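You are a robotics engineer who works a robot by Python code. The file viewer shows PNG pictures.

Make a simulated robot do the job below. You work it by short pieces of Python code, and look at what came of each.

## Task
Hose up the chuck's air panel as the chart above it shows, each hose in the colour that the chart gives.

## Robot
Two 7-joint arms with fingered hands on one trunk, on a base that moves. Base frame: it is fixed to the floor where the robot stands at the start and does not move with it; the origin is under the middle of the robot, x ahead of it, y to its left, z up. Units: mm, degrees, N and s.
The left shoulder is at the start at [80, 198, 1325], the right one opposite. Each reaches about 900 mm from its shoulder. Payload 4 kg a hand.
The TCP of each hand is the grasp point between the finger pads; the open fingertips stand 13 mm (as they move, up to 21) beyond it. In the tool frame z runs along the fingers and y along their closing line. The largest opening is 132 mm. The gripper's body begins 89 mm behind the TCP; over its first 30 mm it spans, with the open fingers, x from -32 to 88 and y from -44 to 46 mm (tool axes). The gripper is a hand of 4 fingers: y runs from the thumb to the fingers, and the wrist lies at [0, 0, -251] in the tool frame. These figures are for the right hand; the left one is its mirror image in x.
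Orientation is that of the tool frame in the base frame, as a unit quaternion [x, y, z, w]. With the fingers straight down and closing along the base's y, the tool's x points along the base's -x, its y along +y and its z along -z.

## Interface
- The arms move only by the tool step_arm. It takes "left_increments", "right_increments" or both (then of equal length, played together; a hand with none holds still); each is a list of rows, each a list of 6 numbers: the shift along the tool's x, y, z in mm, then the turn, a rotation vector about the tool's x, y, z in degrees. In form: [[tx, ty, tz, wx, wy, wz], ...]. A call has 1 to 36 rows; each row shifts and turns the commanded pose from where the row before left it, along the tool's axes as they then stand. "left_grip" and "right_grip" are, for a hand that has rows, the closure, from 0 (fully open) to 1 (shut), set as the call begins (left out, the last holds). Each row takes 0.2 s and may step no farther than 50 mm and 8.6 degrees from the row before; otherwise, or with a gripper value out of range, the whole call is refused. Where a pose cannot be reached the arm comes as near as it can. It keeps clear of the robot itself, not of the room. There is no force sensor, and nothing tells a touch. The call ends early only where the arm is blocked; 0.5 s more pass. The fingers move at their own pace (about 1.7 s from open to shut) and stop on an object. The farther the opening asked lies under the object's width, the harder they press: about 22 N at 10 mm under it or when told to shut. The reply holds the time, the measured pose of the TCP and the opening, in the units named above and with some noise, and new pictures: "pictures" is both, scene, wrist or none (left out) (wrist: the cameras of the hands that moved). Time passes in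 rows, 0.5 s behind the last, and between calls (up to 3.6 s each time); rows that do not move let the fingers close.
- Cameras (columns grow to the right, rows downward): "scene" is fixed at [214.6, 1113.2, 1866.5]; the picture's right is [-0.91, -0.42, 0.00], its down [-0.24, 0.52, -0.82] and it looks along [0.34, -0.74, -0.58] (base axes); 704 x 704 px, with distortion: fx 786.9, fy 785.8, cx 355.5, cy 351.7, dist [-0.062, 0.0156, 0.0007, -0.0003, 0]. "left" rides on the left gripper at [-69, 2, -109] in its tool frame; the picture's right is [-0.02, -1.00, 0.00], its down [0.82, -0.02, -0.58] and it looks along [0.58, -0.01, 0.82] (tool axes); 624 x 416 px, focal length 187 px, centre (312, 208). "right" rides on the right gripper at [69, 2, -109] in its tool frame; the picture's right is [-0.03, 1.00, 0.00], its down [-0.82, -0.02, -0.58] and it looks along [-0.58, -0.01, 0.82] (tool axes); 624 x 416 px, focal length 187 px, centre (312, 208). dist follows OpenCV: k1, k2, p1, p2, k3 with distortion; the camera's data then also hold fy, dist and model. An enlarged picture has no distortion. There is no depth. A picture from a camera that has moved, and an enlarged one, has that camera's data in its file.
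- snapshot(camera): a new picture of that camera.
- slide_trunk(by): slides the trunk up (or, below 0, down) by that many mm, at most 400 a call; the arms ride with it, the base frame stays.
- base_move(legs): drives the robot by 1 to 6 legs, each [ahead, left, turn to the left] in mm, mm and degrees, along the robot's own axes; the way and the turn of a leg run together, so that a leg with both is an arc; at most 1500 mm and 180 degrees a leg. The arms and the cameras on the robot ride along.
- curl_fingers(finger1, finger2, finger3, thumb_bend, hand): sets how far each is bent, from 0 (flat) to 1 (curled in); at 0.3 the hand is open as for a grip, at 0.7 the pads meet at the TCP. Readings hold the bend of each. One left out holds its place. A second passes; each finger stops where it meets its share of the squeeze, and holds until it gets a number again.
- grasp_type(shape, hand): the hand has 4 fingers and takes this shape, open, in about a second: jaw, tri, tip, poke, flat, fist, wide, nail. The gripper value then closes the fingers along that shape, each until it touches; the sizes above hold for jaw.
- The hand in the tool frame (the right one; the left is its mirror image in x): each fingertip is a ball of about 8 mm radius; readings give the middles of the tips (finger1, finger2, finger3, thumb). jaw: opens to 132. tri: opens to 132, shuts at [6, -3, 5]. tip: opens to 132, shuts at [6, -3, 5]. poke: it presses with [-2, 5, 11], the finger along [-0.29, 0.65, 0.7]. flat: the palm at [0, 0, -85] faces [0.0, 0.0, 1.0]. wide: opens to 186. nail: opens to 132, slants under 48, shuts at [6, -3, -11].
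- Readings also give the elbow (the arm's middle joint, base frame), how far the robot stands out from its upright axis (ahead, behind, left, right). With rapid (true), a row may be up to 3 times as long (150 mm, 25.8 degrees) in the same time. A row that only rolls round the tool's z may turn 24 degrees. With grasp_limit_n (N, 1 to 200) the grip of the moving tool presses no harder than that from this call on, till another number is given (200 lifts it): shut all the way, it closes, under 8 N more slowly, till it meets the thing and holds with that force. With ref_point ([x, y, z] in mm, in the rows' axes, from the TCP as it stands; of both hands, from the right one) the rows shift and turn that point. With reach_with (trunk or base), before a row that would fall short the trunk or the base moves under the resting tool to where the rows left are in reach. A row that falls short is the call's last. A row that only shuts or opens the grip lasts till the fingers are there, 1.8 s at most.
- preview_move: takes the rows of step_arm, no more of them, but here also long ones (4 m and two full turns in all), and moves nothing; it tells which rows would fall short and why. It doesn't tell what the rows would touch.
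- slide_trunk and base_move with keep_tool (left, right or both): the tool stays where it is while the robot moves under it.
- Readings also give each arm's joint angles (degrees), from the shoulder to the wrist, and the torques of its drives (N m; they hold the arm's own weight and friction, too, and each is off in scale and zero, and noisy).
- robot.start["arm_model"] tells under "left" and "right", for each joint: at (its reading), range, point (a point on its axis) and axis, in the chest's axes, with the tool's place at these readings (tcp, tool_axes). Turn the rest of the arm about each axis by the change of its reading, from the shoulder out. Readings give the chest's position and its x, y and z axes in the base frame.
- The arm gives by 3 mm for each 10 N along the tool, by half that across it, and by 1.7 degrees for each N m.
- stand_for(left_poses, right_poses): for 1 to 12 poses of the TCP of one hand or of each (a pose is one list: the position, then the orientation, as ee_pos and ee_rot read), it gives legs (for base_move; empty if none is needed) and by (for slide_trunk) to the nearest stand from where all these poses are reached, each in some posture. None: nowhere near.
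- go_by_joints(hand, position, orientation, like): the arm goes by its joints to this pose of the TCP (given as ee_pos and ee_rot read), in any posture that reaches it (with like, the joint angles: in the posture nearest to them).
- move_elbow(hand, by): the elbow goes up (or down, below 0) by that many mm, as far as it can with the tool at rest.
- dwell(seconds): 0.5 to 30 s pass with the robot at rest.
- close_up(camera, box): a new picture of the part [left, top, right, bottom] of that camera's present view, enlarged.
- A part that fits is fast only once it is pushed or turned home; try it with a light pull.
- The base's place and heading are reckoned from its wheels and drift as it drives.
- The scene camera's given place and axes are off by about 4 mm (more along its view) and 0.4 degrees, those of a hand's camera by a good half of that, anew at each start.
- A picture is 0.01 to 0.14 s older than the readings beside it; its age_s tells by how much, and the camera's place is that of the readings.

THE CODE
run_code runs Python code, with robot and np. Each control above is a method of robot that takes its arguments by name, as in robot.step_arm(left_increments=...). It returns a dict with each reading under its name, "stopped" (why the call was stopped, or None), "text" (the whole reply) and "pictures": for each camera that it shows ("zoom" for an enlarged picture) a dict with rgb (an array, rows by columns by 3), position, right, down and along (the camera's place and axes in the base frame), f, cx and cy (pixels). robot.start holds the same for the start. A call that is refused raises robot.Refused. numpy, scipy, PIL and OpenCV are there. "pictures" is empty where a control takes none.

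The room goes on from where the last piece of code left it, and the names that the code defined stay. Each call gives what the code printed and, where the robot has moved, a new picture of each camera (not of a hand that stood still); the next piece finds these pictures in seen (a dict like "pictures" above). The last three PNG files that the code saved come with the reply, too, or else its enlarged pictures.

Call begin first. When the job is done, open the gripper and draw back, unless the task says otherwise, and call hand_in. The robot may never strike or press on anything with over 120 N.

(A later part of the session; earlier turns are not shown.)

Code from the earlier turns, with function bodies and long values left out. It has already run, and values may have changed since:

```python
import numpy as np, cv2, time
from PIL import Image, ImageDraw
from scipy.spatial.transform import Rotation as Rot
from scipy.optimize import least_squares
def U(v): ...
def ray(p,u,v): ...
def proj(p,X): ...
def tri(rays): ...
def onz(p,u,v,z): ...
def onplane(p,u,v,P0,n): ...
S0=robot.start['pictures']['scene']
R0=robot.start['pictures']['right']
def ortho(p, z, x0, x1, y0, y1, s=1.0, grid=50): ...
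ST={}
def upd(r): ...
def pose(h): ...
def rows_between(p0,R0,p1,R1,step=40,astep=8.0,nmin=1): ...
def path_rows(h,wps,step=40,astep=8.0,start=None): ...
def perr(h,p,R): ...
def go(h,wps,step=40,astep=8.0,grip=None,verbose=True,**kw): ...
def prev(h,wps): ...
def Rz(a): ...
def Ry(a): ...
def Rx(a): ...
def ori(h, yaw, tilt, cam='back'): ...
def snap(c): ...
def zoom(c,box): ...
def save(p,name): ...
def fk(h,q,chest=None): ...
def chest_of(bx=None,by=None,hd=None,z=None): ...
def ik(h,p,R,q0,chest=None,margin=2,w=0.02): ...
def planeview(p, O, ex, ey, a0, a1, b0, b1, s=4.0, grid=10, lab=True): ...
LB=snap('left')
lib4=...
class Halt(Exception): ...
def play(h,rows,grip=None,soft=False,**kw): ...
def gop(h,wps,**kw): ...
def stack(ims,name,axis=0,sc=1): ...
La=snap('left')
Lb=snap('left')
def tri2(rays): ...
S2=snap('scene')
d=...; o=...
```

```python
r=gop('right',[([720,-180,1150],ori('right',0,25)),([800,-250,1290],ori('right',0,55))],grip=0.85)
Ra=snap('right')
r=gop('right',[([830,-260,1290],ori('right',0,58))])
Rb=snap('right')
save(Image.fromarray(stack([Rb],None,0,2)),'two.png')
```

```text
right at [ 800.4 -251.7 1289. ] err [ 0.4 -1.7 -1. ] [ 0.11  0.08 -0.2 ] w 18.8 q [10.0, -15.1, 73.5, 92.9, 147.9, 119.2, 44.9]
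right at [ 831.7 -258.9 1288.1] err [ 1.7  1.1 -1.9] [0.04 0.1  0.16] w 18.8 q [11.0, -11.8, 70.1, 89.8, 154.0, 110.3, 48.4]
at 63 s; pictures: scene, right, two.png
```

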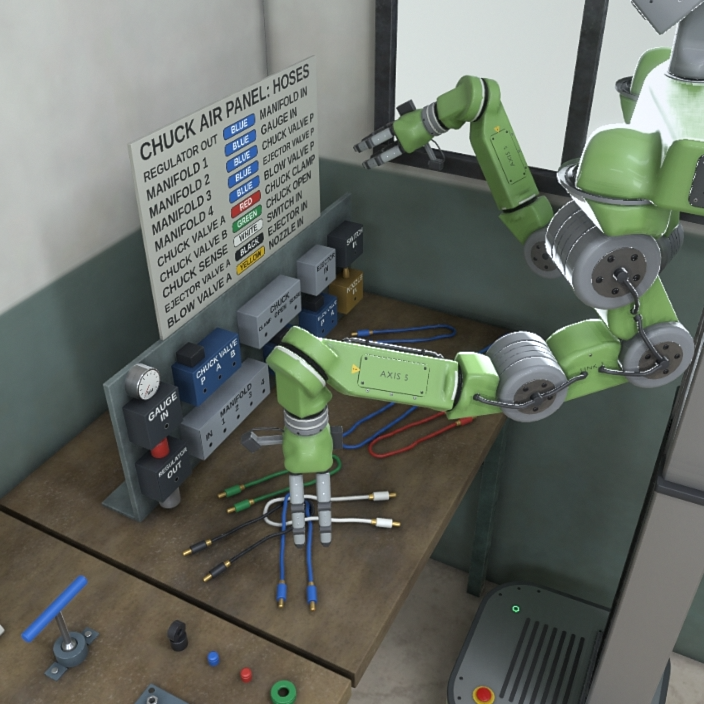

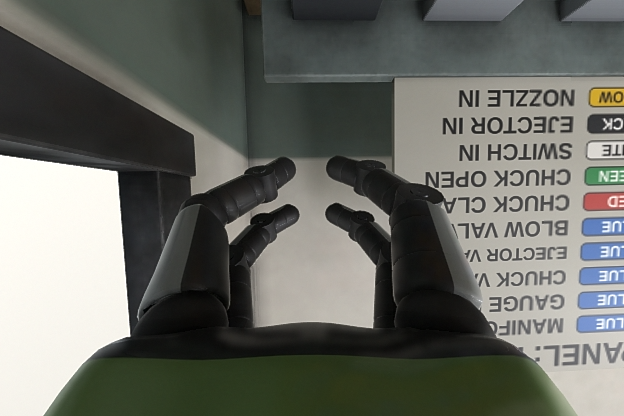

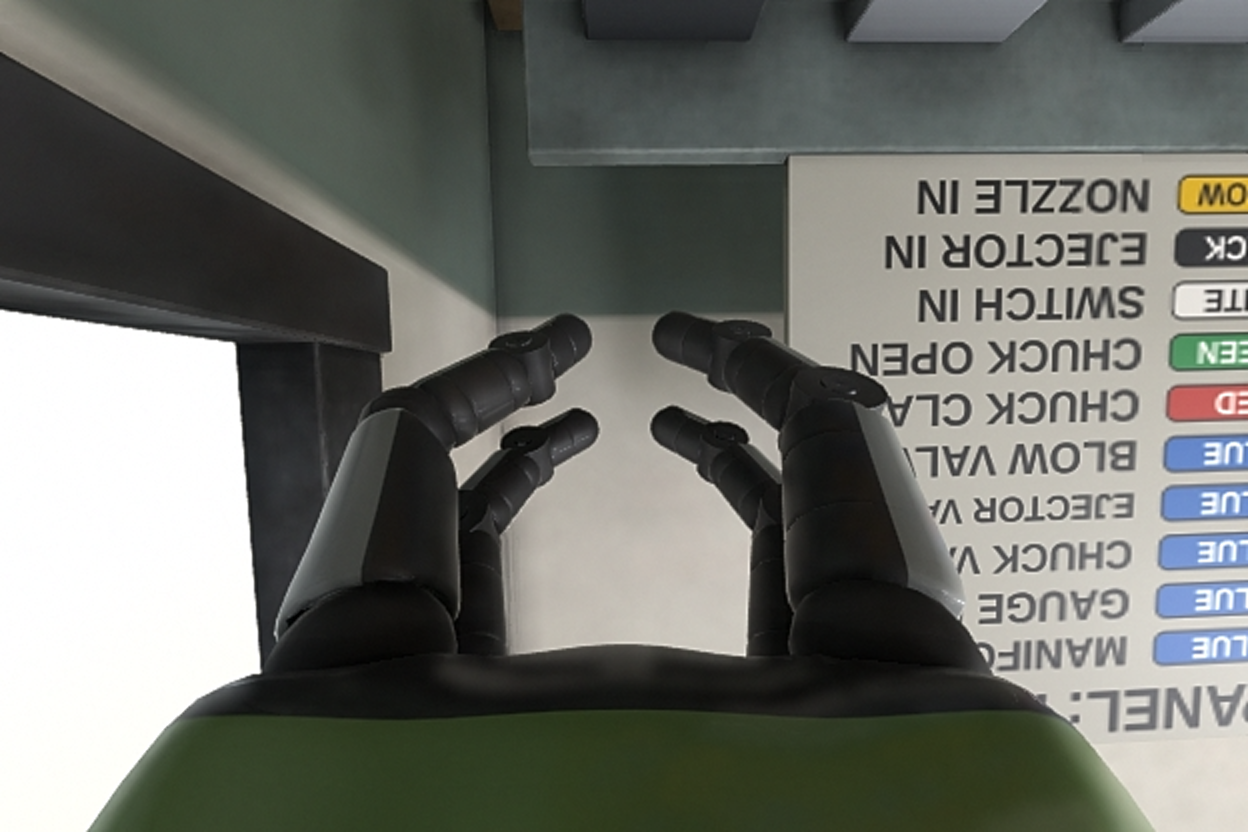

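```python
zc=zoom('scene',[300,110,420,230])
zr=zoom('right',[170,50,420,217])
```

```text
at 63 s; pictures: 093_zoom.png, 094_zoom.png
```

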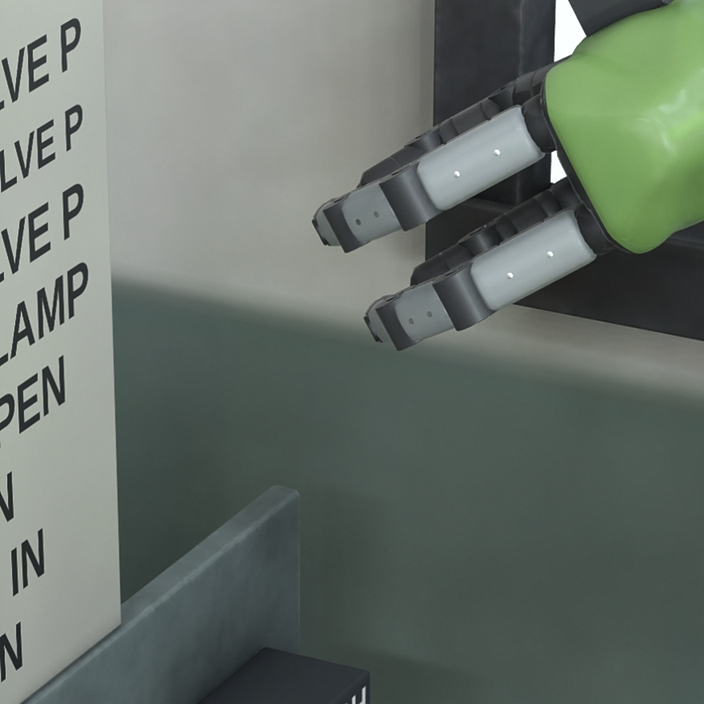

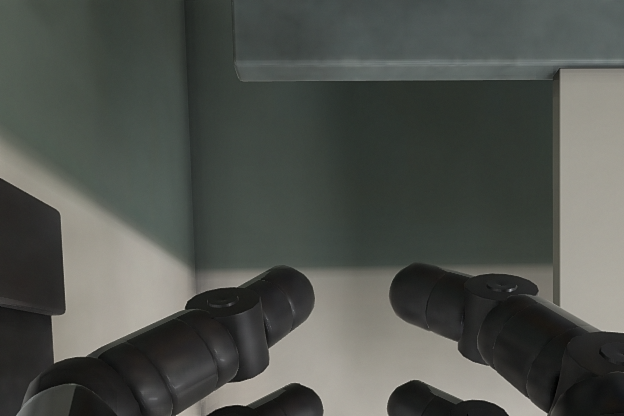

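```python
print('panel top front right',tri([ray(zc,299,490),ray(zr,234,61)]))
print('panel top back right',tri([ray(zc,274,484),ray(zr,238,81)]))
print('chart bottom right',tri([ray(zc,121,624),ray(zr,560,69)]))
print('sill top far',tri([ray(zc,426,195),ray(zr,66,315)]),tri([ray(S0,373,143),ray(zr,66,315)]))
print('sill bot far',tri([ray(S0,373.5,159),ray(zr,61,211)]))
print('corner', tri2([ray(zr,193,200),ray(S0,266,40)]), tri2([ray(zr,193,200),ray(LB,601,275)]))
for uv in [(0,27),(0,140)]:
    o,d=ray(Rb,*uv); print([o+d*(zz-o[2])/d[2] for zz in (1252,1290)])
```

```text
panel top front right (array([ 881.92, -302.74, 1175.88]), array([2.27, 2.27]))
panel top back right (array([ 893.04, -304.19, 1175.98]), array([1.88, 1.88]))
chart bottom right (array([ 891.71, -177.04, 1175.19]), array([1.3, 1.3]))
sill top far (array([ 858.84, -358.61, 1271.87]), array([2.97, 2.97])) (array([ 858.13, -358.22, 1272.07]), array([3.09, 3.09]))
sill bot far (array([ 853.94, -354.46, 1238.9 ]), array([2.58, 2.58]))
corner [1133.78 -406.78] [1142.76 -409.87]
[array([ 741.63, -323.31, 1252.  ]), array([ 700.24, -256.77, 1290.  ])]
[array([ 809.16, -439.1 , 1252.  ]), array([ 698.97, -254.6 , 1290.  ])]
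at 63 s; pictures: none, as the robot has not moved
```

```python
def fore(h,q,chest=None):
    # wrist centre and forearm axis (unit, pointing from wrist toward elbow)
    p,R,pts=fk(h,q,chest); return pts[5],U(pts[4]-pts[5]),pts
def clear(q,chest=None):
    W,a,pts=fore('right',q,chest)
    t=(894-W[0])/a[0]; X=W+t*a
    return (X[2]-1176)*np.hypot(a[0],a[1]),X[1],np.degrees(np.arcsin(a[2]))
for tx in (1040,1060):
  for bx in (380,395,410,425):
    ch=chest_of(bx=bx,by=0)
    for yaw,q0 in ((-90,[10,75,-22,6,120,70,0]),(-90,[10,75,-22,6,60,-70,0]),(90,[10,75,-22,6,120,70,0]),(90,[10,75,-22,6,-120,-70,0])):
        q,e=ik('right',np.array([tx,-250,901.]),ori('right',yaw,0),q0,ch,margin=3)
        print(tx,bx,yaw,q.round(0),round(e,1),np.round(clear(q,ch),1))
```

```text
1040 380 -90 [  5.  57. -14.  42. 148. 103. 143.] 0.0 [ -11.2 -237.     4.8]
1040 380 -90 [  5.  81. -23.   5.  21. -75.  16.] 1.3 [  45.4 -237.1   26.7]
1040 380 90 [  5.  81. -23.   5. 159.  75. -26.] 1.3 [  45.4 -236.9   26.7]
1040 380 90 [   5.   81.  -23.    5.   21.  -75. -164.] 1.3 [  45.4 -237.    26.7]
1040 395 -90 [  5.  50. -12.  51. 145. 109. 139.] 0.0 [ -23.6 -236.6    0. ]
1040 395 -90 [  5.  81. -23.   5.  22. -77.  16.] 11.0 [  49.8 -236.7   27. ]
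1040 395 90 [  5.  81. -23.   5. 158.  77. -27.] 11.0 [  49.7 -236.6   27. ]
1040 395 90 [   5.   81.  -23.    5.   22.  -77. -164.] 10.9 [  49.8 -236.6   27. ]
1040 410 -90 [  5.  45. -10.  58. 142. 114. 137.] 0.0 [ -32.4 -236.2   -3.5]
1040 410 -90 [  5.  81. -23.   5.  22. -78.  17.] 20.5 [  54.1 -236.3   27.3]
1040 410 90 [  5.  81. -23.   5. 158.  78. -28.] 20.5 [  54.1 -236.3   27.3]
1040 410 90 [   5.   81.  -23.    5.   22.  -78. -163.] 20.5 [  54.1 -236.3   27.3]
1040 425 -90 [  5.  41.  -9.  64. 140. 119. 134.] 0.0 [ -39.5 -235.9   -6.3]
1040 425 -90 [  5.  80. -23.   5.  23. -80.  17.] 30.0 [  58.3 -236.    27.6]
1040 425 90 [  5.  80. -23.   5. 157.  80. -28.] 30.0 [  58.3 -235.9   27.6]
1040 425 90 [   5.   80.  -23.    5.   23.  -80. -163.] 29.9 [  58.3 -235.9   27.6]
1060 380 -90 [  5.  67. -12.  19. 155.  87. 150.] 4.1 [  22.9 -235.7   16.1]
1060 380 -90 [  5.  67. -12.  19.  25. -87.  20.] 4.1 [  23.  -235.7   16.1]
1060 380 90 [  5.  67. -12.  19. 155.  87. -30.] 4.1 [  23.1 -235.6   16.1]
1060 380 90 [  15.   75.  -23.    5. -161.   56.  -51.] 118.6 [ -16.3 -311.4   33.1]
1060 395 -90 [  5.  59. -14.  38. 149. 100. 144.] 0.0 [  -2.8 -235.3    7.1]
1060 395 -90 [  5.  79. -21.   6.  21. -76.  16.] 0.0 [  50.  -235.4   25.4]
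1060 395 90 [  5.  79. -20.   6. 159.  76. -26.] 0.0 [  50.1 -235.3   25.4]
1060 395 90 [   5.   79.  -21.    6.   21.  -76. -164.] 0.0 [  50.  -235.3   25.3]
1060 410 -90 [  5.  52. -12.  49. 146. 108. 140.] 0.0 [ -19.5 -234.9    1.4]
1060 410 -90 [  5.  81. -23.   5.  21. -76.  16.] 7.8 [  57.4 -235.    26.9]
1060 410 90 [  5.  81. -23.   5. 159.  76. -27.] 7.8 [  57.4 -234.9   26.9]
1060 410 90 [   5.   81.  -23.    5.   21.  -76. -164.] 7.7 [  57.4 -234.9   26.9]
1060 425 -90 [  5.  47. -11.  56. 143. 113. 138.] 0.0 [ -30.6 -234.5   -2.4]
1060 425 -90 [  5.  81. -23.   5.  22. -78.  17.] 17.3 [  61.8 -234.6   27.2]
1060 425 90 [  5.  81. -23.   5. 158.  78. -27.] 17.3 [  61.8 -234.5   27.2]
1060 425 90 [   5.   81.  -23.    5.   22.  -78. -163.] 17.3 [  61.8 -234.5   27.2]
at 63 s; pictures: none, as the robot has not moved
```

```python
def fframe(h,q,chest=None):
    W,a,pts=fore(h,q,chest)
    p,R,_=fk(h,q,chest)
    q2=np.array(q,float).copy(); q2[5]+=10
    _,R2,_=fk(h,q2,chest); j6=U(Rot.from_matrix(R2@R.T).as_rotvec())
    if j6@a>0: j6=-j6
    u=U(j6-(j6@a)*a); v=np.cross(a,u); return W,a,u,v
ch=chest_of(bx=395,by=0)
for q in ([5,79,-21,6,21,-76,16],[5,79,-20,6,159,76,-26]):
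    W,a,u,v=fframe('right',q,ch); d=np.array([0,0,-1.]); print('down angle',np.degrees(np.arctan2(d@v,d@u)))
def sil(h,cam='scene'):
    W,a,u,v=fframe(h,ST[h+'_joint angles']); s=snap(cam)
    C=W+a*130; c=proj(s,C); r=abs(170*s['f']/((C-s['position'])@s['along']))
    z=zoom(cam,[c[0]-r,c[1]-r,c[0]+r,c[1]+r]); e=U(np.cross(a,C-s['position']))
    if e[2]>0:e=-e
    print(h,'silhouette down angle',np.degrees(np.arctan2(e@v,e@u)))
    return planeview(z,W,a,e,-60,300,-80,80,s=3,grid=20)
_=stack([sil('left'),sil('right')],'sil.png')
```

```text
down angle -68.96708393261211
down angle 69.04130469037769
left silhouette down angle 4.131634558333908
right silhouette down angle 31.893047579032288
at 63 s; pictures: sil.png
```

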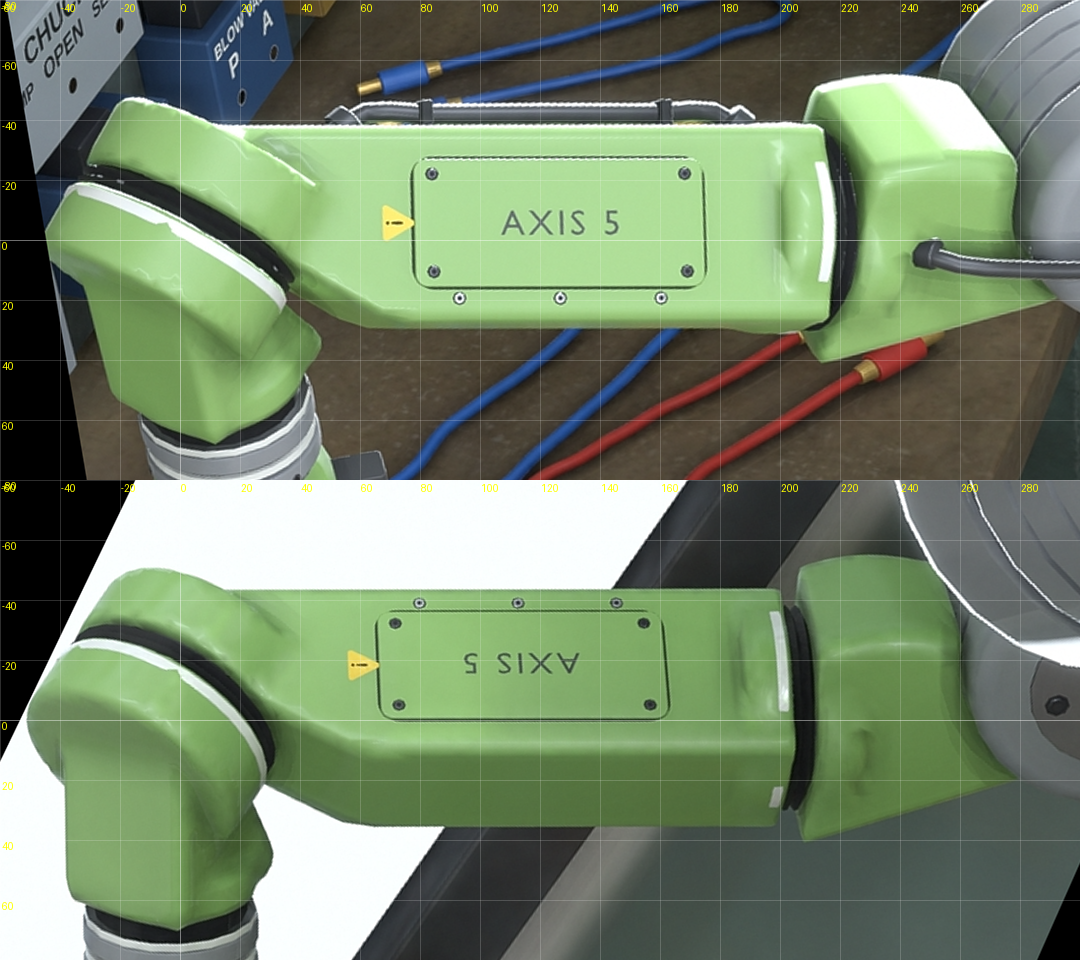

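```python
r=gop('left',[([520,520,1040],ori('left',55,0,'front'))],grip=0.8)
r=gop('right',[([800,-262,1300],ori('right',0,55))])
r=upd(robot.base_move(legs=[[178,0,0]])); print(r['text'])
```

```text
left at [ 519.6  520.2 1038.6] err [-0.4  0.2 -1.4] [-0.1  -0.05  0.18] w 55.8 q [56.9, -28.9, 96.2, 42.0, 54.8, -140.7, 143.1]
right at [ 798.6 -261.7 1300. ] err [-1.4  0.3  0. ] [-0.15 -0.28  0.05] w 18.8 q [12.2, -16.8, 77.3, 89.9, 150.7, 117.6, 44.1]
time_s: 68.0
left_ee_pos: [701.5, 518.8, 1038.9]
left_ee_rot: [-0.46, 0.888, -0.001, 0.0]
left_width: 26.1
left_shape: jaw
left_bend: [0.62, 0.62, 0.62, 0.62]
left_fingertips: [[-18.0, 20.7, 4.1], [18.6, 21.5, 5.0], [18.4, -20.7, 5.1], [-18.0, -20.5, 5.1]]
left_joint angles: [56.8, -29.0, 95.2, 42.7, 54.0, -139.8, 142.4]
left_joint torques: [0.43, 8.81, 13.56, 7.17, 0.21, 0.04, 0.09]
left_elbow: [530.0, 267.0, 1223.7]
right_ee_pos: [981.3, -263.9, 1297.9]
right_ee_rot: [-0.001, 0.886, -0.001, 0.463]
right_width: 18.8
right_shape: jaw
right_bend: [0.64, 0.64, 0.64, 0.64]
right_fingertips: [[17.4, 17.0, 4.7], [-17.9, 16.3, 6.0], [-17.8, -18.1, 5.3], [18.3, -18.0, 4.4]]
right_joint angles: [12.2, -16.6, 77.3, 89.7, 150.7, 117.7, 44.1]
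right_joint torques: [0.71, 8.16, 16.77, 3.74, 0.0, -0.27, -0.14]
right_elbow: [594.3, -225.6, 1196.7]
trunk travel left (down, up): [-817.0, 23.0]
robot x, y, heading: [404.1, -1.9, -0.4]
stands out: [611.0, 275.0, 607.0, 321.0]
chest position: [406.4, -0.6, 1407.4]
chest axes: [[1.0, -0.0076, -0.0032], [0.0076, 1.0, -0.0006], [0.0032, 0.0005, 1.0]]
at 68 s; pictures: scene, right, left
```

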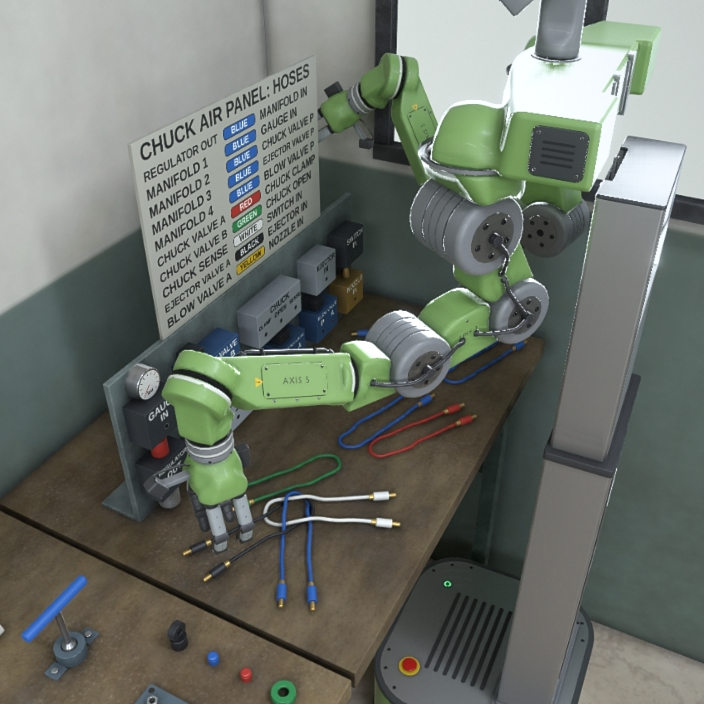

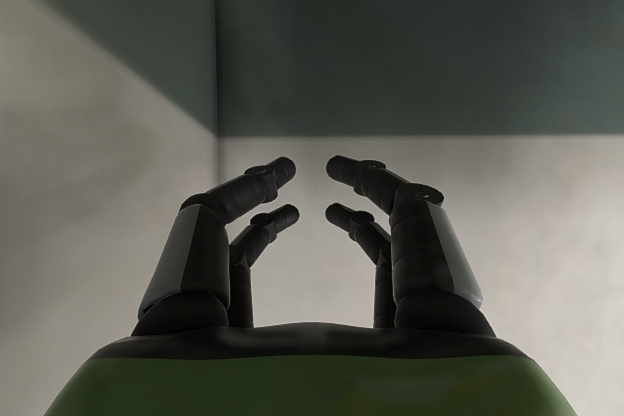

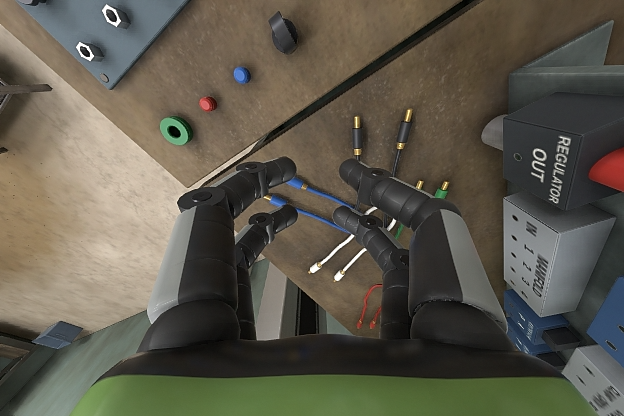

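```python
r=upd(robot.slide_trunk(by=23)); print(r['stopped'],r['chest position'])
r=gop('right',[([1040,-258,1270],ori('right',0,8)),([1040,-255,1240],ori('right',45,0)),(None,ori('right',90,0))],step=30)
print(ST['chest position'],ST['right_elbow'])
Rh=snap('right')
ortho(Rh,892,850,1200,-430,0,2.5).save('map.png')
```

```text
None [403.0, 0.5, 1428.7]
right at [1039.8 -255.2 1239.3] err [-0.2 -0.2 -0.7] [ 0.08 -0.08  0.  ] w 18.8 q [5.5, 45.7, 62.3, 6.8, 115.6, 153.3, -70.4]
[404.3, -0.8, 1426.8] [747.0, -229.4, 1397.1]
at 73 s; pictures: scene, right, left, map.png
```

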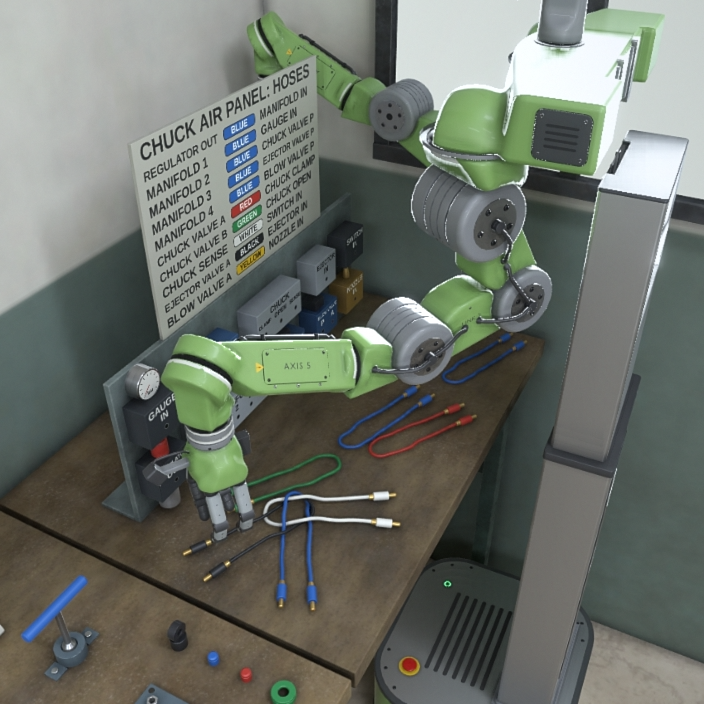

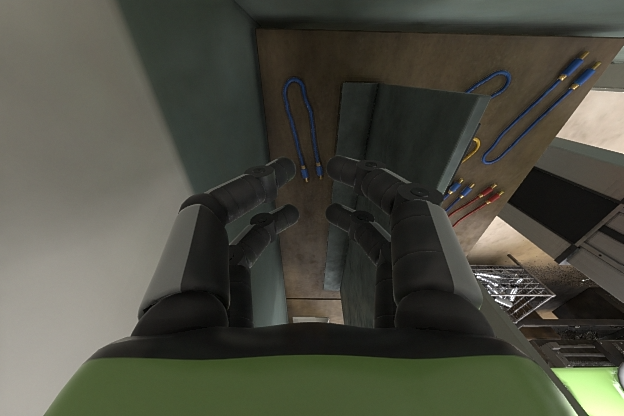

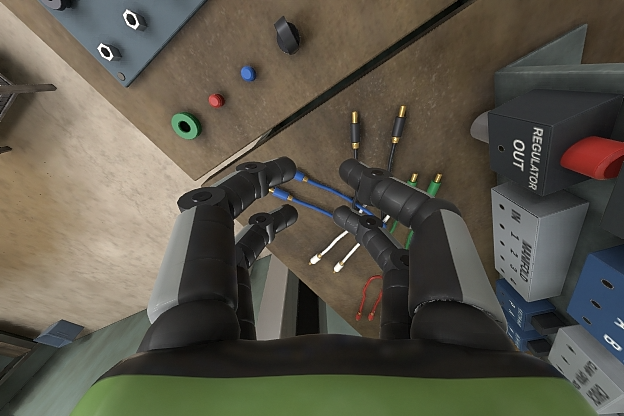

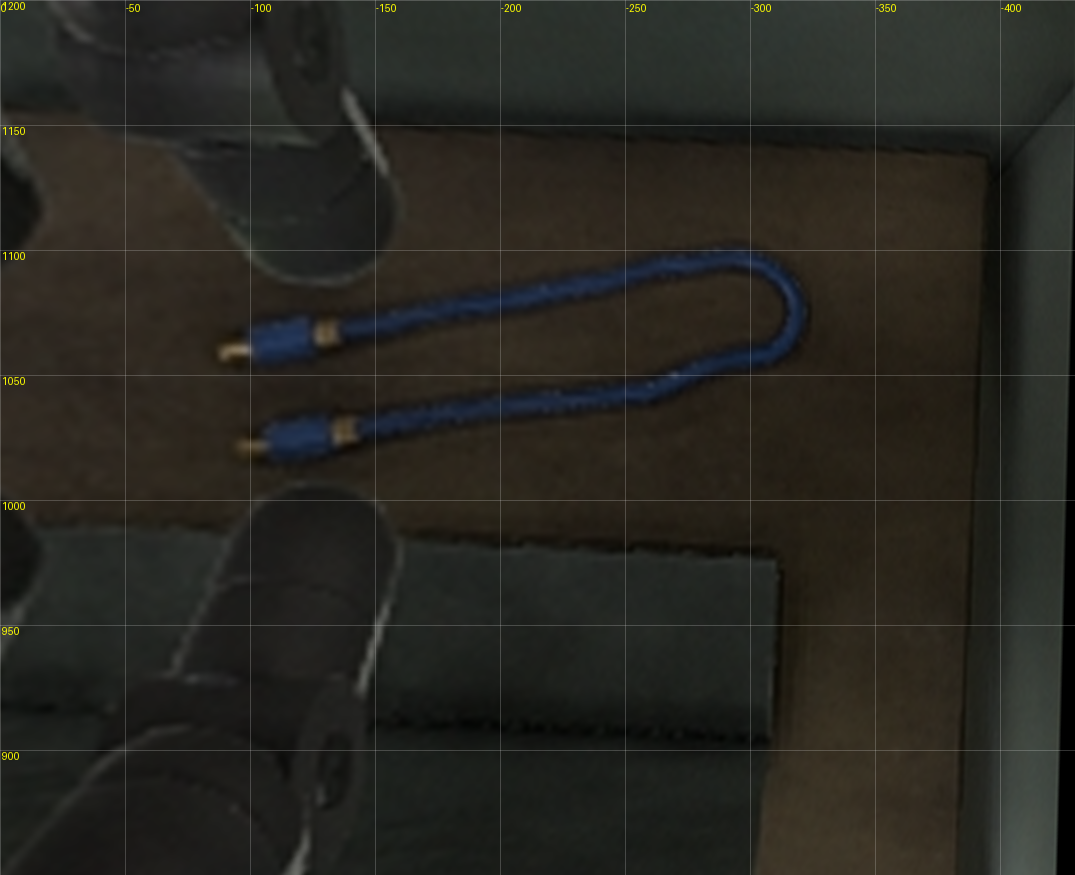

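```python
Zh=zoom('right',[240,65,396,169+20])
def rep():
    q=ST['right_joint angles']; W,a,pts=fore('right',q); p,_,_=fk('right',q)
    print('tcp',pose('right')[0],'fk',p,'wrist',W,'clear,y,slope',np.round(clear(q),1),'chest',ST['chest position'],'q',q,'tq',ST['right_joint torques'])
Rg=Ry(4)@ori('right',104,0)
print('wrist offset',-251*Rg[:,2])
r=gop('right',[([1050,-275,1150],Rg)],step=30); rep()
r=gop('right',[([1050,-275,1060],Rg)],step=30); rep()
Rh2=snap('right'); Zh2=zoom('right',[200,50,430,230])
```

```text
wrist offset [ 17.51  -0.   250.39]
right at [1050.2 -278.  1149.4] err [ 0.2 -3.  -0.6] [-0.03  0.24 -0.01] w 18.8 q [7.3, 45.9, 47.0, 12.6, 124.7, 141.1, -76.6]
tcp [1050.2 -278.  1149.4] fk [1048.37 -279.19 1149.56] wrist [1066.34 -279.39 1400.32] clear,y,slope [ 170.  -256.   -15.4] chest [404.7, -1.2, 1426.8] q [7.3, 45.9, 47.0, 12.6, 124.7, 141.1, -76.6] tq [0.09, 19.51, 18.73, 3.99, -0.1, 0.08, -0.07]
right at [1050.4 -273.5 1062.3] err [0.4 1.5 2.3] [-0.01  0.08  0.06] w 18.9 q [6.8, 41.5, 36.0, 21.9, 132.6, 129.9, -68.2]
tcp [1050.4 -273.5 1062.3] fk [1048.66 -273.81 1062.68] wrist [1066.41 -273.96 1313.46] clear,y,slope [ 107.5 -252.1   -9.3] chest [404.4, -0.9, 1426.8] q [6.8, 41.5, 36.0, 21.9, 132.6, 129.9, -68.2] tq [0.53, 18.12, 19.47, 4.34, -0.09, 0.16, -0.16]
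at 76 s; pictures: scene, right, 110_zoom.png, 116_zoom.png
```

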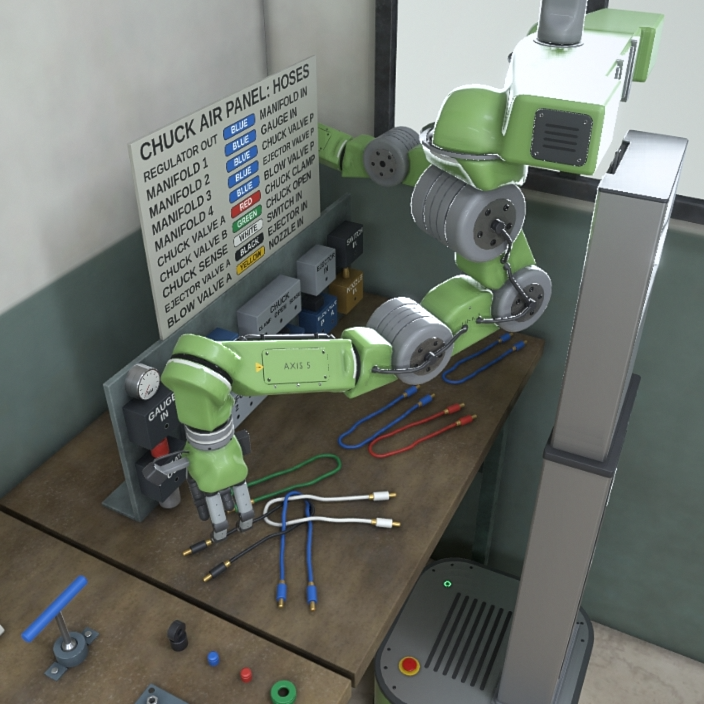

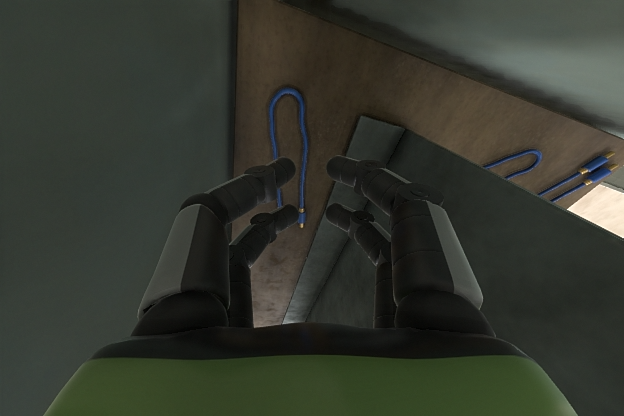

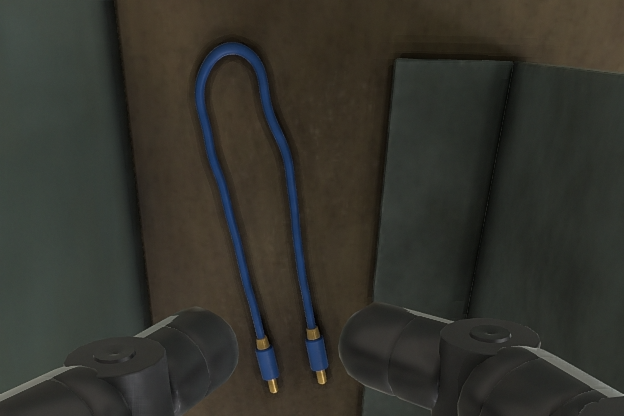

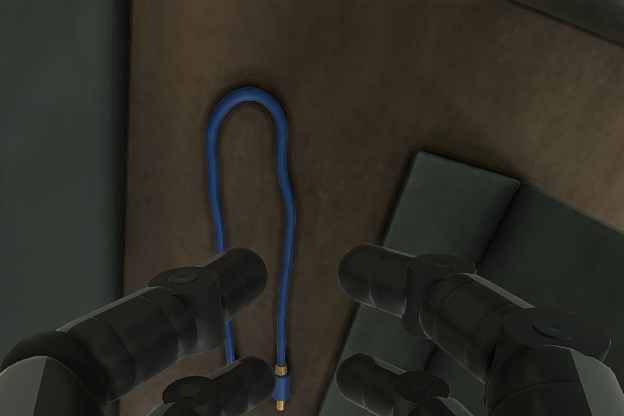

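```python
print('tip',tri([ray(Zh,322,384),ray(Zh2,281,409)]),'foot',tri([ray(Zh,396,59),ray(Zh2,420,151)]),'apex',tri([ray(Zh,233,49),ray(Zh2,247,94)]))
r=upd(robot.base_move(legs=[[16,0,0]],keep_tool='right')); print(r['stopped'],r['robot x, y, heading'],r['trunk travel left (down, up)']); rep()
def ikfix(h,p,R,q0,q4=4.5):
    def f(x):
        q=np.r_[x[:3],q4,x[3:]]; a,B,_=fk(h,q)
        return np.r_[a-p,np.degrees(Rot.from_matrix(B@R.T).as_rotvec())*4]
    s=least_squares(f,np.delete(np.array(q0,float),3)); return np.r_[s.x[:3],q4,s.x[3:]],np.linalg.norm(s.fun)
Rg=Ry(5)@ori('right',104,0)
q=ST['right_joint angles']
for zt in (1060,1000,960,930,915,900):
    q,e=ikfix('right',np.array([1052,-277,zt]),Rg,q); print(zt,q,round(e,1),np.round(clear(q),1))
```

```text
tip (array([1019.56,  -91.48,  888.95]), array([0.01, 0.01])) foot (array([ 974.78, -309.74,  887.81]), array([0.15, 0.15])) apex (array([1079.81, -314.95,  843.59]), array([3.09, 3.09]))
None [415.7, -3.6, -0.5] [-837.0, 3.0]
tcp [1051.2 -273.1 1061.9] fk [1050.33 -273.6  1062.23] wrist [1067.5  -273.55 1313.04] clear,y,slope [ 100.2 -250.9  -11.3] chest [422.0, -0.2, 1427.6] q [7.0, 34.8, 43.0, 23.6, 130.5, 133.0, -70.6] tq [0.56, 17.6, 19.57, 4.19, -0.08, 0.17, -0.12]
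1060 [  7.25  38.86  50.04   4.5  137.48 121.65 -63.63] 0.0 [ 123.8 -252.6   -3.3]
1000 [  7.24  39.83  41.62   4.5  143.5  110.6  -57.53] 0.0 [  87.5 -252.6    4.2]
960 [  7.24  42.99  32.85   4.5  147.28 102.78 -53.68] 0.0 [  64.8 -252.6    9.8]
930 [  7.24  47.76  23.12   4.5  150.23  96.13 -50.67] 0.0 [  50.5 -252.6   14.8]
915 [  7.24  51.87  15.94   4.5  151.9   92.11 -48.96] 0.0 [  45.5 -252.6   17.8]
900 [  7.24  61.29   1.59   4.5  154.4   85.76 -46.38] 0.0 [  46.6 -252.6   22.7]
at 77 s; pictures: scene, left
```

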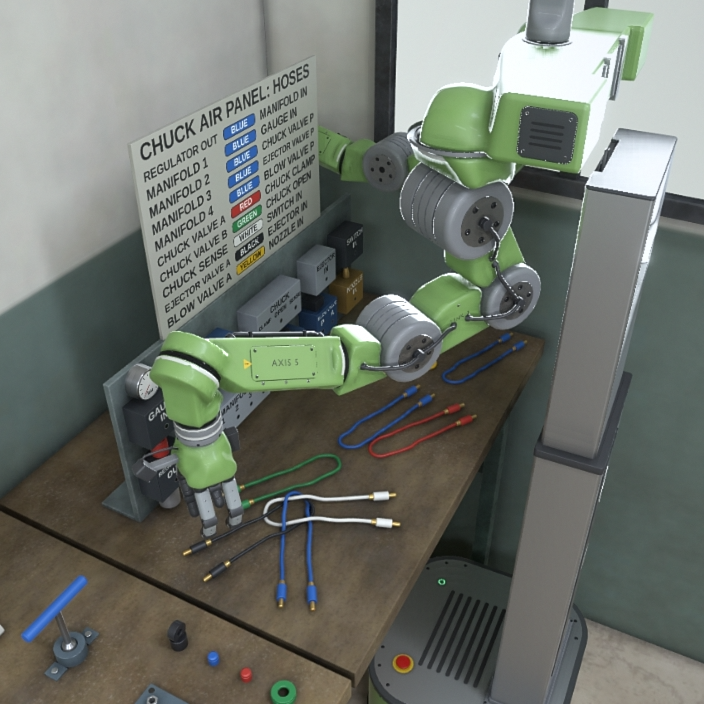

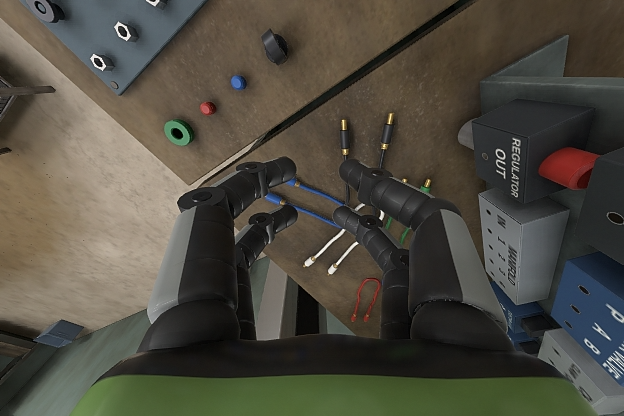

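```python
r=gop('left',[([690,485,1000],None),([690,485,906],None)],grip=0.85)
print(ST['chest position'])
zc_=pose('left')[0][2]
for i in range(12):
    r=play('left',[[0,0,2,0,0,0]]); zc_-=2
    p=pose('left')[0]; print(round(zc_,1),p,ST['left_joint torques'][1:4],np.array(ST['left_fingertips'])[:,2],ST['chest position'][2])
    if p[2]-zc_>1.8: break
r=play('left',[[0,0,-30,0,0,0]]*3); rep()
```

```text
left at [689.2 485.5 907.2] err [-0.8  0.5  1.2] [-0.1  -0.05 -0.  ] w 20.6 q [57.4, -35.1, 74.6, 55.1, 39.0, -116.1, 126.6]
[419.4, -0.3, 1414.7]
905.2 [688.1 484.3 905.2] [6.63, 12.5, 6.91] [5.2 5.8 5.2 5.2] 1414.7
903.2 [689.3 484.7 902.4] [6.62, 12.17, 6.85] [5.2 5.8 5.2 5.2] 1414.7
901.2 [688.4 484.8 900.7] [7.15, 11.91, 6.61] [5.2 5.8 5.2 5.2] 1414.6
899.2 [689.  484.7 898.9] [7.1, 12.02, 6.86] [5.2 5.8 5.2 5.2] 1414.6
897.2 [689.5 484.9 895.1] [7.12, 11.76, 6.86] [5.2 5.8 5.2 5.2] 1414.6
895.2 [688.9 485.4 894.2] [6.5, 11.51, 6.54] [5.2 5.8 5.2 5.2] 1414.7
893.2 [688.9 485.5 894.6] [6.01, 9.89, 5.31] [5.2 5.8 5.2 5.2] 1414.7
891.2 [688.9 485.6 894.5] [5.72, 8.85, 4.66] [5.2 5.8 5.2 5.2] 1414.7
tcp [1050.7 -273.7 1062.2] fk [1048.64 -274.09 1063.02] wrist [1065.49 -274.14 1313.85] clear,y,slope [ 101.2 -251.7  -11.3] chest [419.6, -0.8, 1414.0] q [7.0, 35.1, 47.1, 19.2, 130.5, 133.0, -70.6] tq [0.62, 18.17, 18.55, 4.15, 0.0, 0.07, -0.09]
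at 84 s; pictures: scene, left
```

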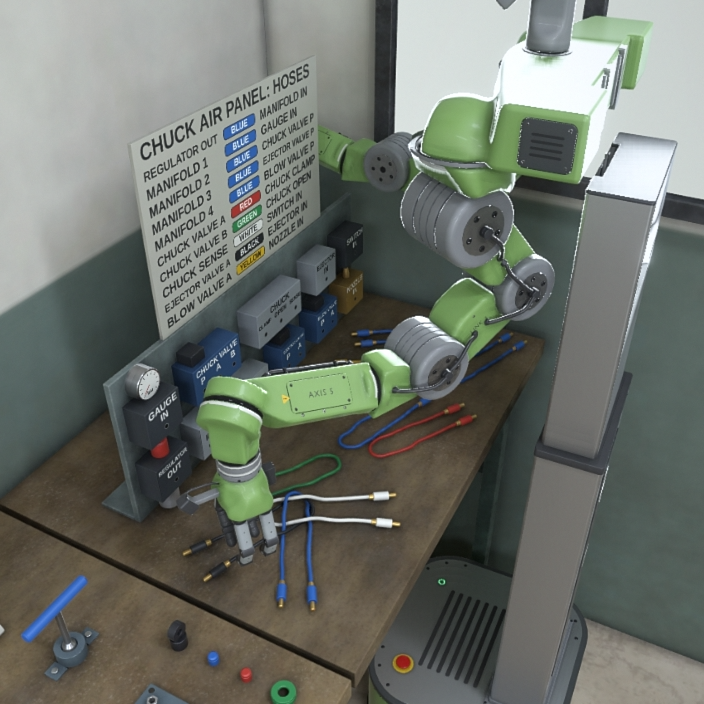

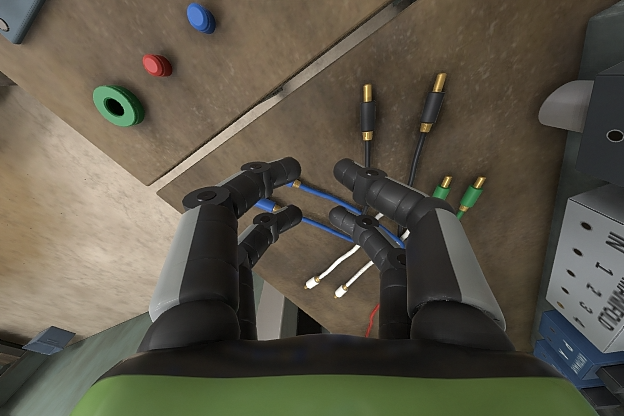

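```python
TZ=881.3
r=upd(robot.slide_trunk(by=18,keep_tool='right')); print(r['stopped'],r['trunk travel left (down, up)']); rep()
Zh2=zoom('right',[200,50,430,230])
ortho(Zh2,TZ+3,980,1170,-400,-170,4.5,grid=10).save('map.png')
for tilt in (4,6,8):
  for dbx in (0,5,10,15,20):
    Rg=Ry(tilt)@ori('right',104,0); out=[]
    for zt,q3 in ((930,20),(915,20),(905,20),(895,20),(895,-20)):
        q,e=ikfix('right',np.array([1052-dbx,-277,zt]),Rg,[7,60,q3,4,150,90,-50],q4=4)
        W,a,_=fore('right',q); W=W+[dbx,0,0]; X=W+a*(894-W[0])/a[0]
        out.append((round(q[2]),round(e,1),round((X[2]-1176)*np.hypot(a[0],a[1]))))
    print(tilt,dbx,round(W[0]),out)
```

```text
None [-840.0, 0.0]
tcp [1049.8 -273.9 1060.8] fk [1048.23 -273.87 1062.81] wrist [1065.51 -273.78 1313.62] clear,y,slope [ 106.4 -251.4   -9.7] chest [419.7, -0.5, 1427.7] q [7.0, 34.7, 45.9, 19.2, 132.2, 130.4, -68.8] tq [0.57, 17.67, 19.35, 4.17, -0.18, 0.22, -0.15]
4 0 1070 [(25, np.float64(0.0), 49), (19, np.float64(0.0), 43), (12, np.float64(0.0), 41), (-3, np.float64(0.0), 46), (-3, np.float64(0.0), 46)]
4 5 1070 [(29, np.float64(0.0), 47), (24, np.float64(0.0), 40), (19, np.float64(0.0), 37), (13, np.float64(0.0), 35), (-18, np.float64(0.0), 59)]
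4 10 1070 [(33, np.float64(0.0), 45), (28, np.float64(0.0), 37), (24, np.float64(0.0), 33), (19, np.float64(0.0), 30), (-24, np.float64(0.0), 64)]
4 15 1070 [(36, np.float64(0.0), 43), (32, np.float64(0.0), 35), (28, np.float64(0.0), 31), (24, np.float64(0.0), 27), (-29, np.float64(0.0), 68)]
4 20 1070 [(39, np.float64(0.0), 41), (35, np.float64(0.0), 33), (32, np.float64(0.0), 29), (28, np.float64(0.0), 24), (-33, np.float64(0.0), 72)]
6 0 1070 [(16, np.float64(0.0), 57), (1, np.float64(0.0), 59), (-3, np.float64(2.7), 54), (-3, np.float64(5.7), 47), (-3, np.float64(5.7), 47)]
6 5 1075 [(21, np.float64(0.0), 53), (13, np.float64(0.0), 49), (3, np.float64(0.0), 51), (-3, np.float64(2.6), 48), (-3, np.float64(2.6), 48)]
6 10 1078 [(26, np.float64(0.0), 50), (20, np.float64(0.0), 45), (14, np.float64(0.0), 43), (4, np.float64(0.0), 44), (-9, np.float64(0.0), 55)]
6 15 1078 [(30, np.float64(0.0), 48), (24, np.float64(0.0), 42), (20, np.float64(0.0), 38), (14, np.float64(0.0), 36), (-19, np.float64(0.0), 64)]
6 20 1078 [(34, np.float64(0.0), 46), (29, np.float64(0.0), 39), (25, np.float64(0.0), 35), (20, np.float64(0.0), 32), (-25, np.float64(0.0), 69)]
8 0 1071 [(-3, np.float64(1.5), 73), (-3, np.float64(5.6), 63), (-3, np.float64(8.4), 55), (-3, np.float64(11.4), 48), (-3, np.float64(11.4), 48)]
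8 5 1075 [(9, np.float64(0.0), 65), (-3, np.float64(2.5), 64), (-3, np.float64(5.3), 57), (-3, np.float64(8.3), 50), (-3, np.float64(8.3), 50)]
8 10 1080 [(17, np.float64(0.0), 58), (5, np.float64(0.0), 58), (-3, np.float64(2.2), 58), (-3, np.float64(5.2), 51), (-3, np.float64(5.2), 51)]
8 15 1084 [(22, np.float64(0.0), 54), (14, np.float64(0.0), 51), (6, np.float64(0.0), 51), (-3, np.float64(2.1), 52), (-3, np.float64(2.1), 52)]
8 20 1087 [(27, np.float64(0.0), 51), (20, np.float64(0.0), 46), (15, np.float64(0.0), 44), (6, np.float64(0.0), 45), (-11, np.float64(0.0), 60)]
at 85 s; pictures: scene, left, map.png
```

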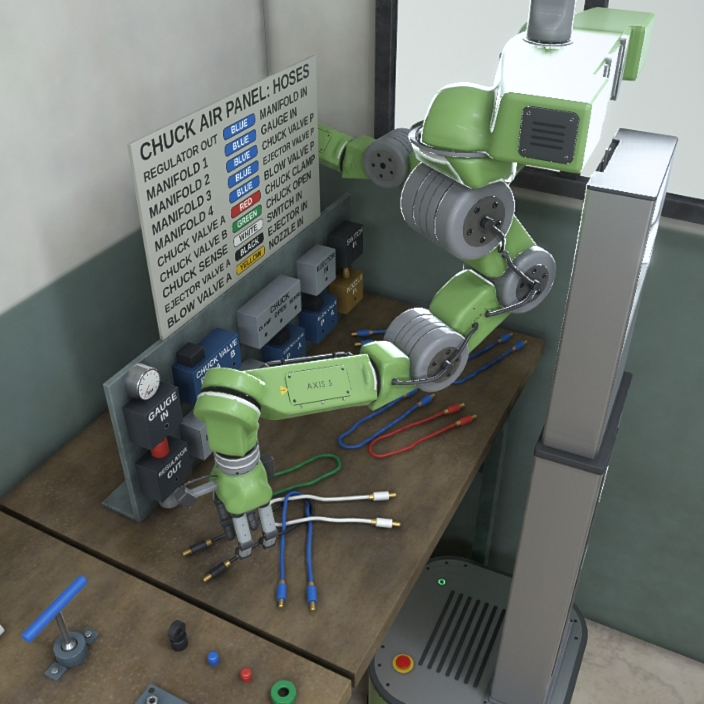

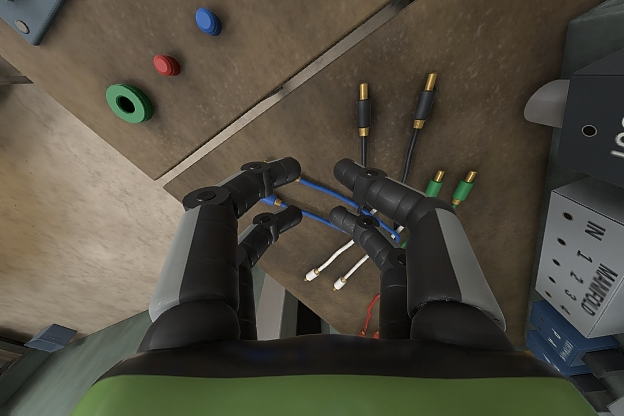

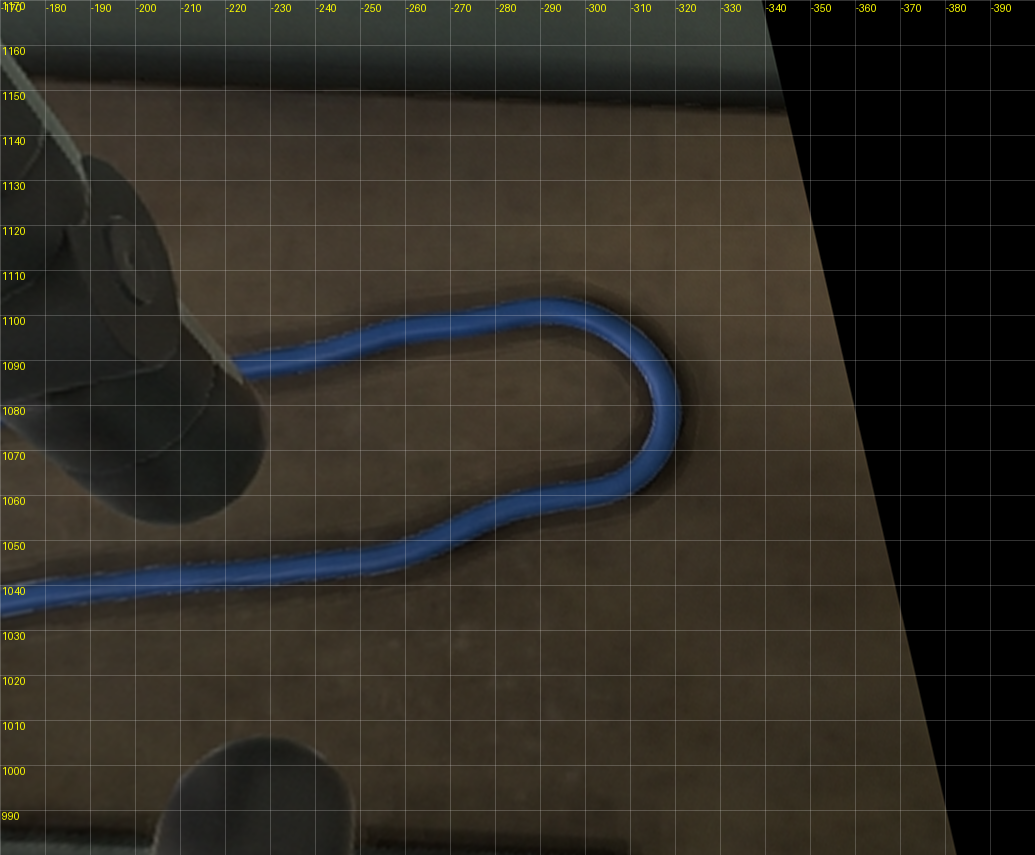

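```python
r=upd(robot.base_move(legs=[[9,0,0]],keep_tool='right')); print(r['stopped'],r['robot x, y, heading'],r['trunk travel left (down, up)']); rep()
def gj(h,p,R,like):
    r=upd(robot.go_by_joints(hand=h,position=[float(x) for x in p],orientation=[float(x) for x in Rot.from_matrix(R).as_quat()],like=[float(x) for x in like]))
    if r['stopped']: print('STOPPED',r['stopped']); raise Halt()
    return r
Rg=Ry(5)@ori('right',109,0)
r=play('right',[[0]*6],grip=0.8)
for zt in (1040,990):
    P=np.array([1055,-282,zt]); q,e=ikfix('right',P,Rg,ST['right_joint angles'],q4=4.5); print('plan',q,e,clear(q))
    gj('right',P,Rg,q); rep()
```

```text
None [427.3, -4.8, -0.5] [-837.0, 3.0]
tcp [1049.9 -274.4 1061.4] fk [1049.55 -275.63 1062.17] wrist [1066.51 -275.5  1313.  ] clear,y,slope [ 102.3 -252.3  -10.7] chest [429.5, -1.3, 1426.7] q [7.2, 31.4, 49.5, 19.9, 131.2, 131.9, -70.0] tq [0.76, 17.29, 19.24, 4.4, -0.14, 0.17, -0.1]
plan [  7.74  37.1   49.84   4.5  139.11 118.71 -67.43] 1.4617964164380822e-11 (np.float64(110.00073246928645), np.float64(-255.55979732586195), np.float64(-1.366036323183504))
tcp [1054.8 -282.7 1039.9] fk [1053.62 -282.67 1041.21] wrist [1076.07 -282.49 1291.6 ] clear,y,slope [ 100.6 -256.1   -4.6] chest [428.5, -0.8, 1432.8] q [7.8, 35.8, 44.4, 14.4, 136.1, 123.8, -70.6] tq [0.43, 17.42, 18.81, 4.46, -0.08, 0.08, -0.03]
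plan [  7.73  39.22  40.42   4.5  144.67 108.14 -61.76] 1.6566543155045648e-12 (np.float64(83.12722891243253), np.float64(-255.59871456766928), np.float64(5.909204640139221))
tcp [1055.4 -281.5  995.5] fk [1054.43 -282.95  996.12] wrist [1076.78 -282.63 1246.53] clear,y,slope [  73.3 -256.1    0.9] chest [428.9, -0.9, 1432.8] q [7.8, 37.1, 37.0, 15.1, 140.8, 115.5, -65.7] tq [0.43, 18.55, 18.95, 3.98, -0.12, 0.2, -0.11]
at 90 s; pictures: scene, right, left
```

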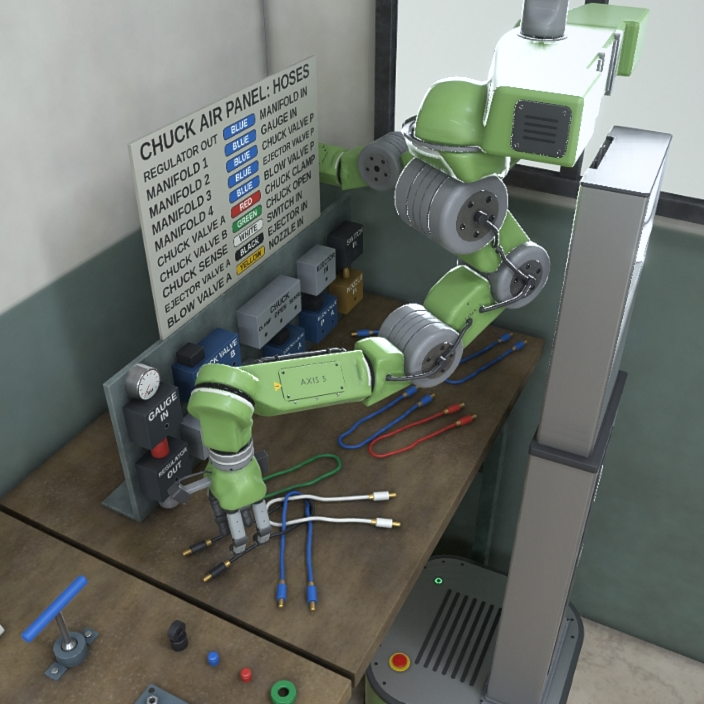

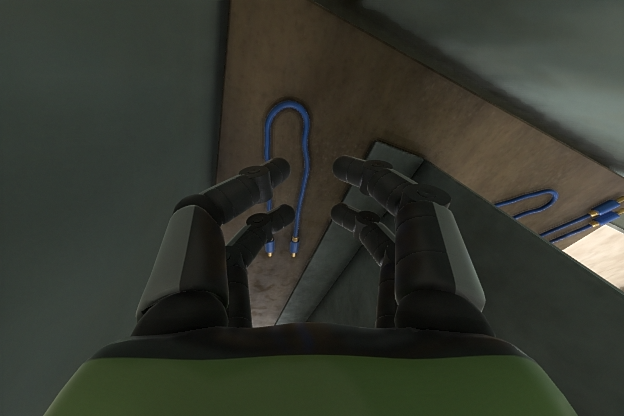

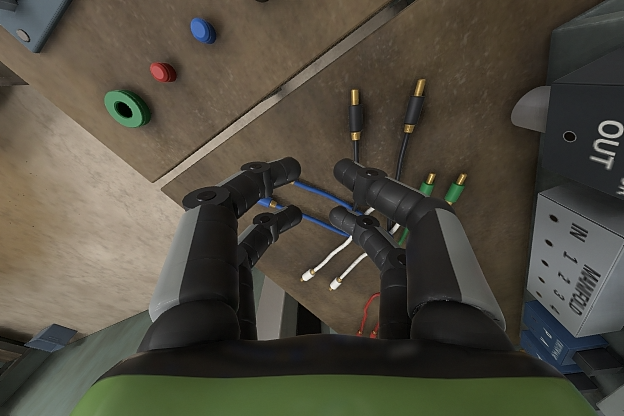

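```python
r=upd(robot.move_elbow(hand='right',by=60)); print(r['stopped'],r['text'][:200]); rep()
print(prev('right',[([1055,-282,960],Rg),([1055,-282,930],Rg),([1055,-282,895],Rg)]))
```

```text
None time_s: 90.4
left_ee_pos: [696.8, 484.7, 999.4]
left_ee_rot: [-0.46, 0.888, -0.001, 0.001]
left_width: 21.4
left_shape: jaw
left_bend: [0.64, 0.64, 0.64, 0.64]
left_fingertips: [[-18.3, 18.2, 5.0], [1
tcp [1054.9 -282.5  998. ] fk [1054.62 -283.02  998.18] wrist [1077.16 -282.61 1248.57] clear,y,slope [  88.6 -256.1    5.1] chest [428.8, -0.8, 1432.8] q [7.8, 38.9, 42.2, 3.9, 143.9, 109.5, -62.5] tq [0.34, 17.91, 19.08, 3.66, -0.04, 0.23, -0.06]
every row is in reach
right fingertips at the last pose, as now bent (base frame): [[1041.0, -305.0, 888.0], [1030.0, -271.0, 889.0], [1069.0, -258.0, 886.0], [1081.0, -292.0, 885.0]]
at 90 s; pictures: scene
```

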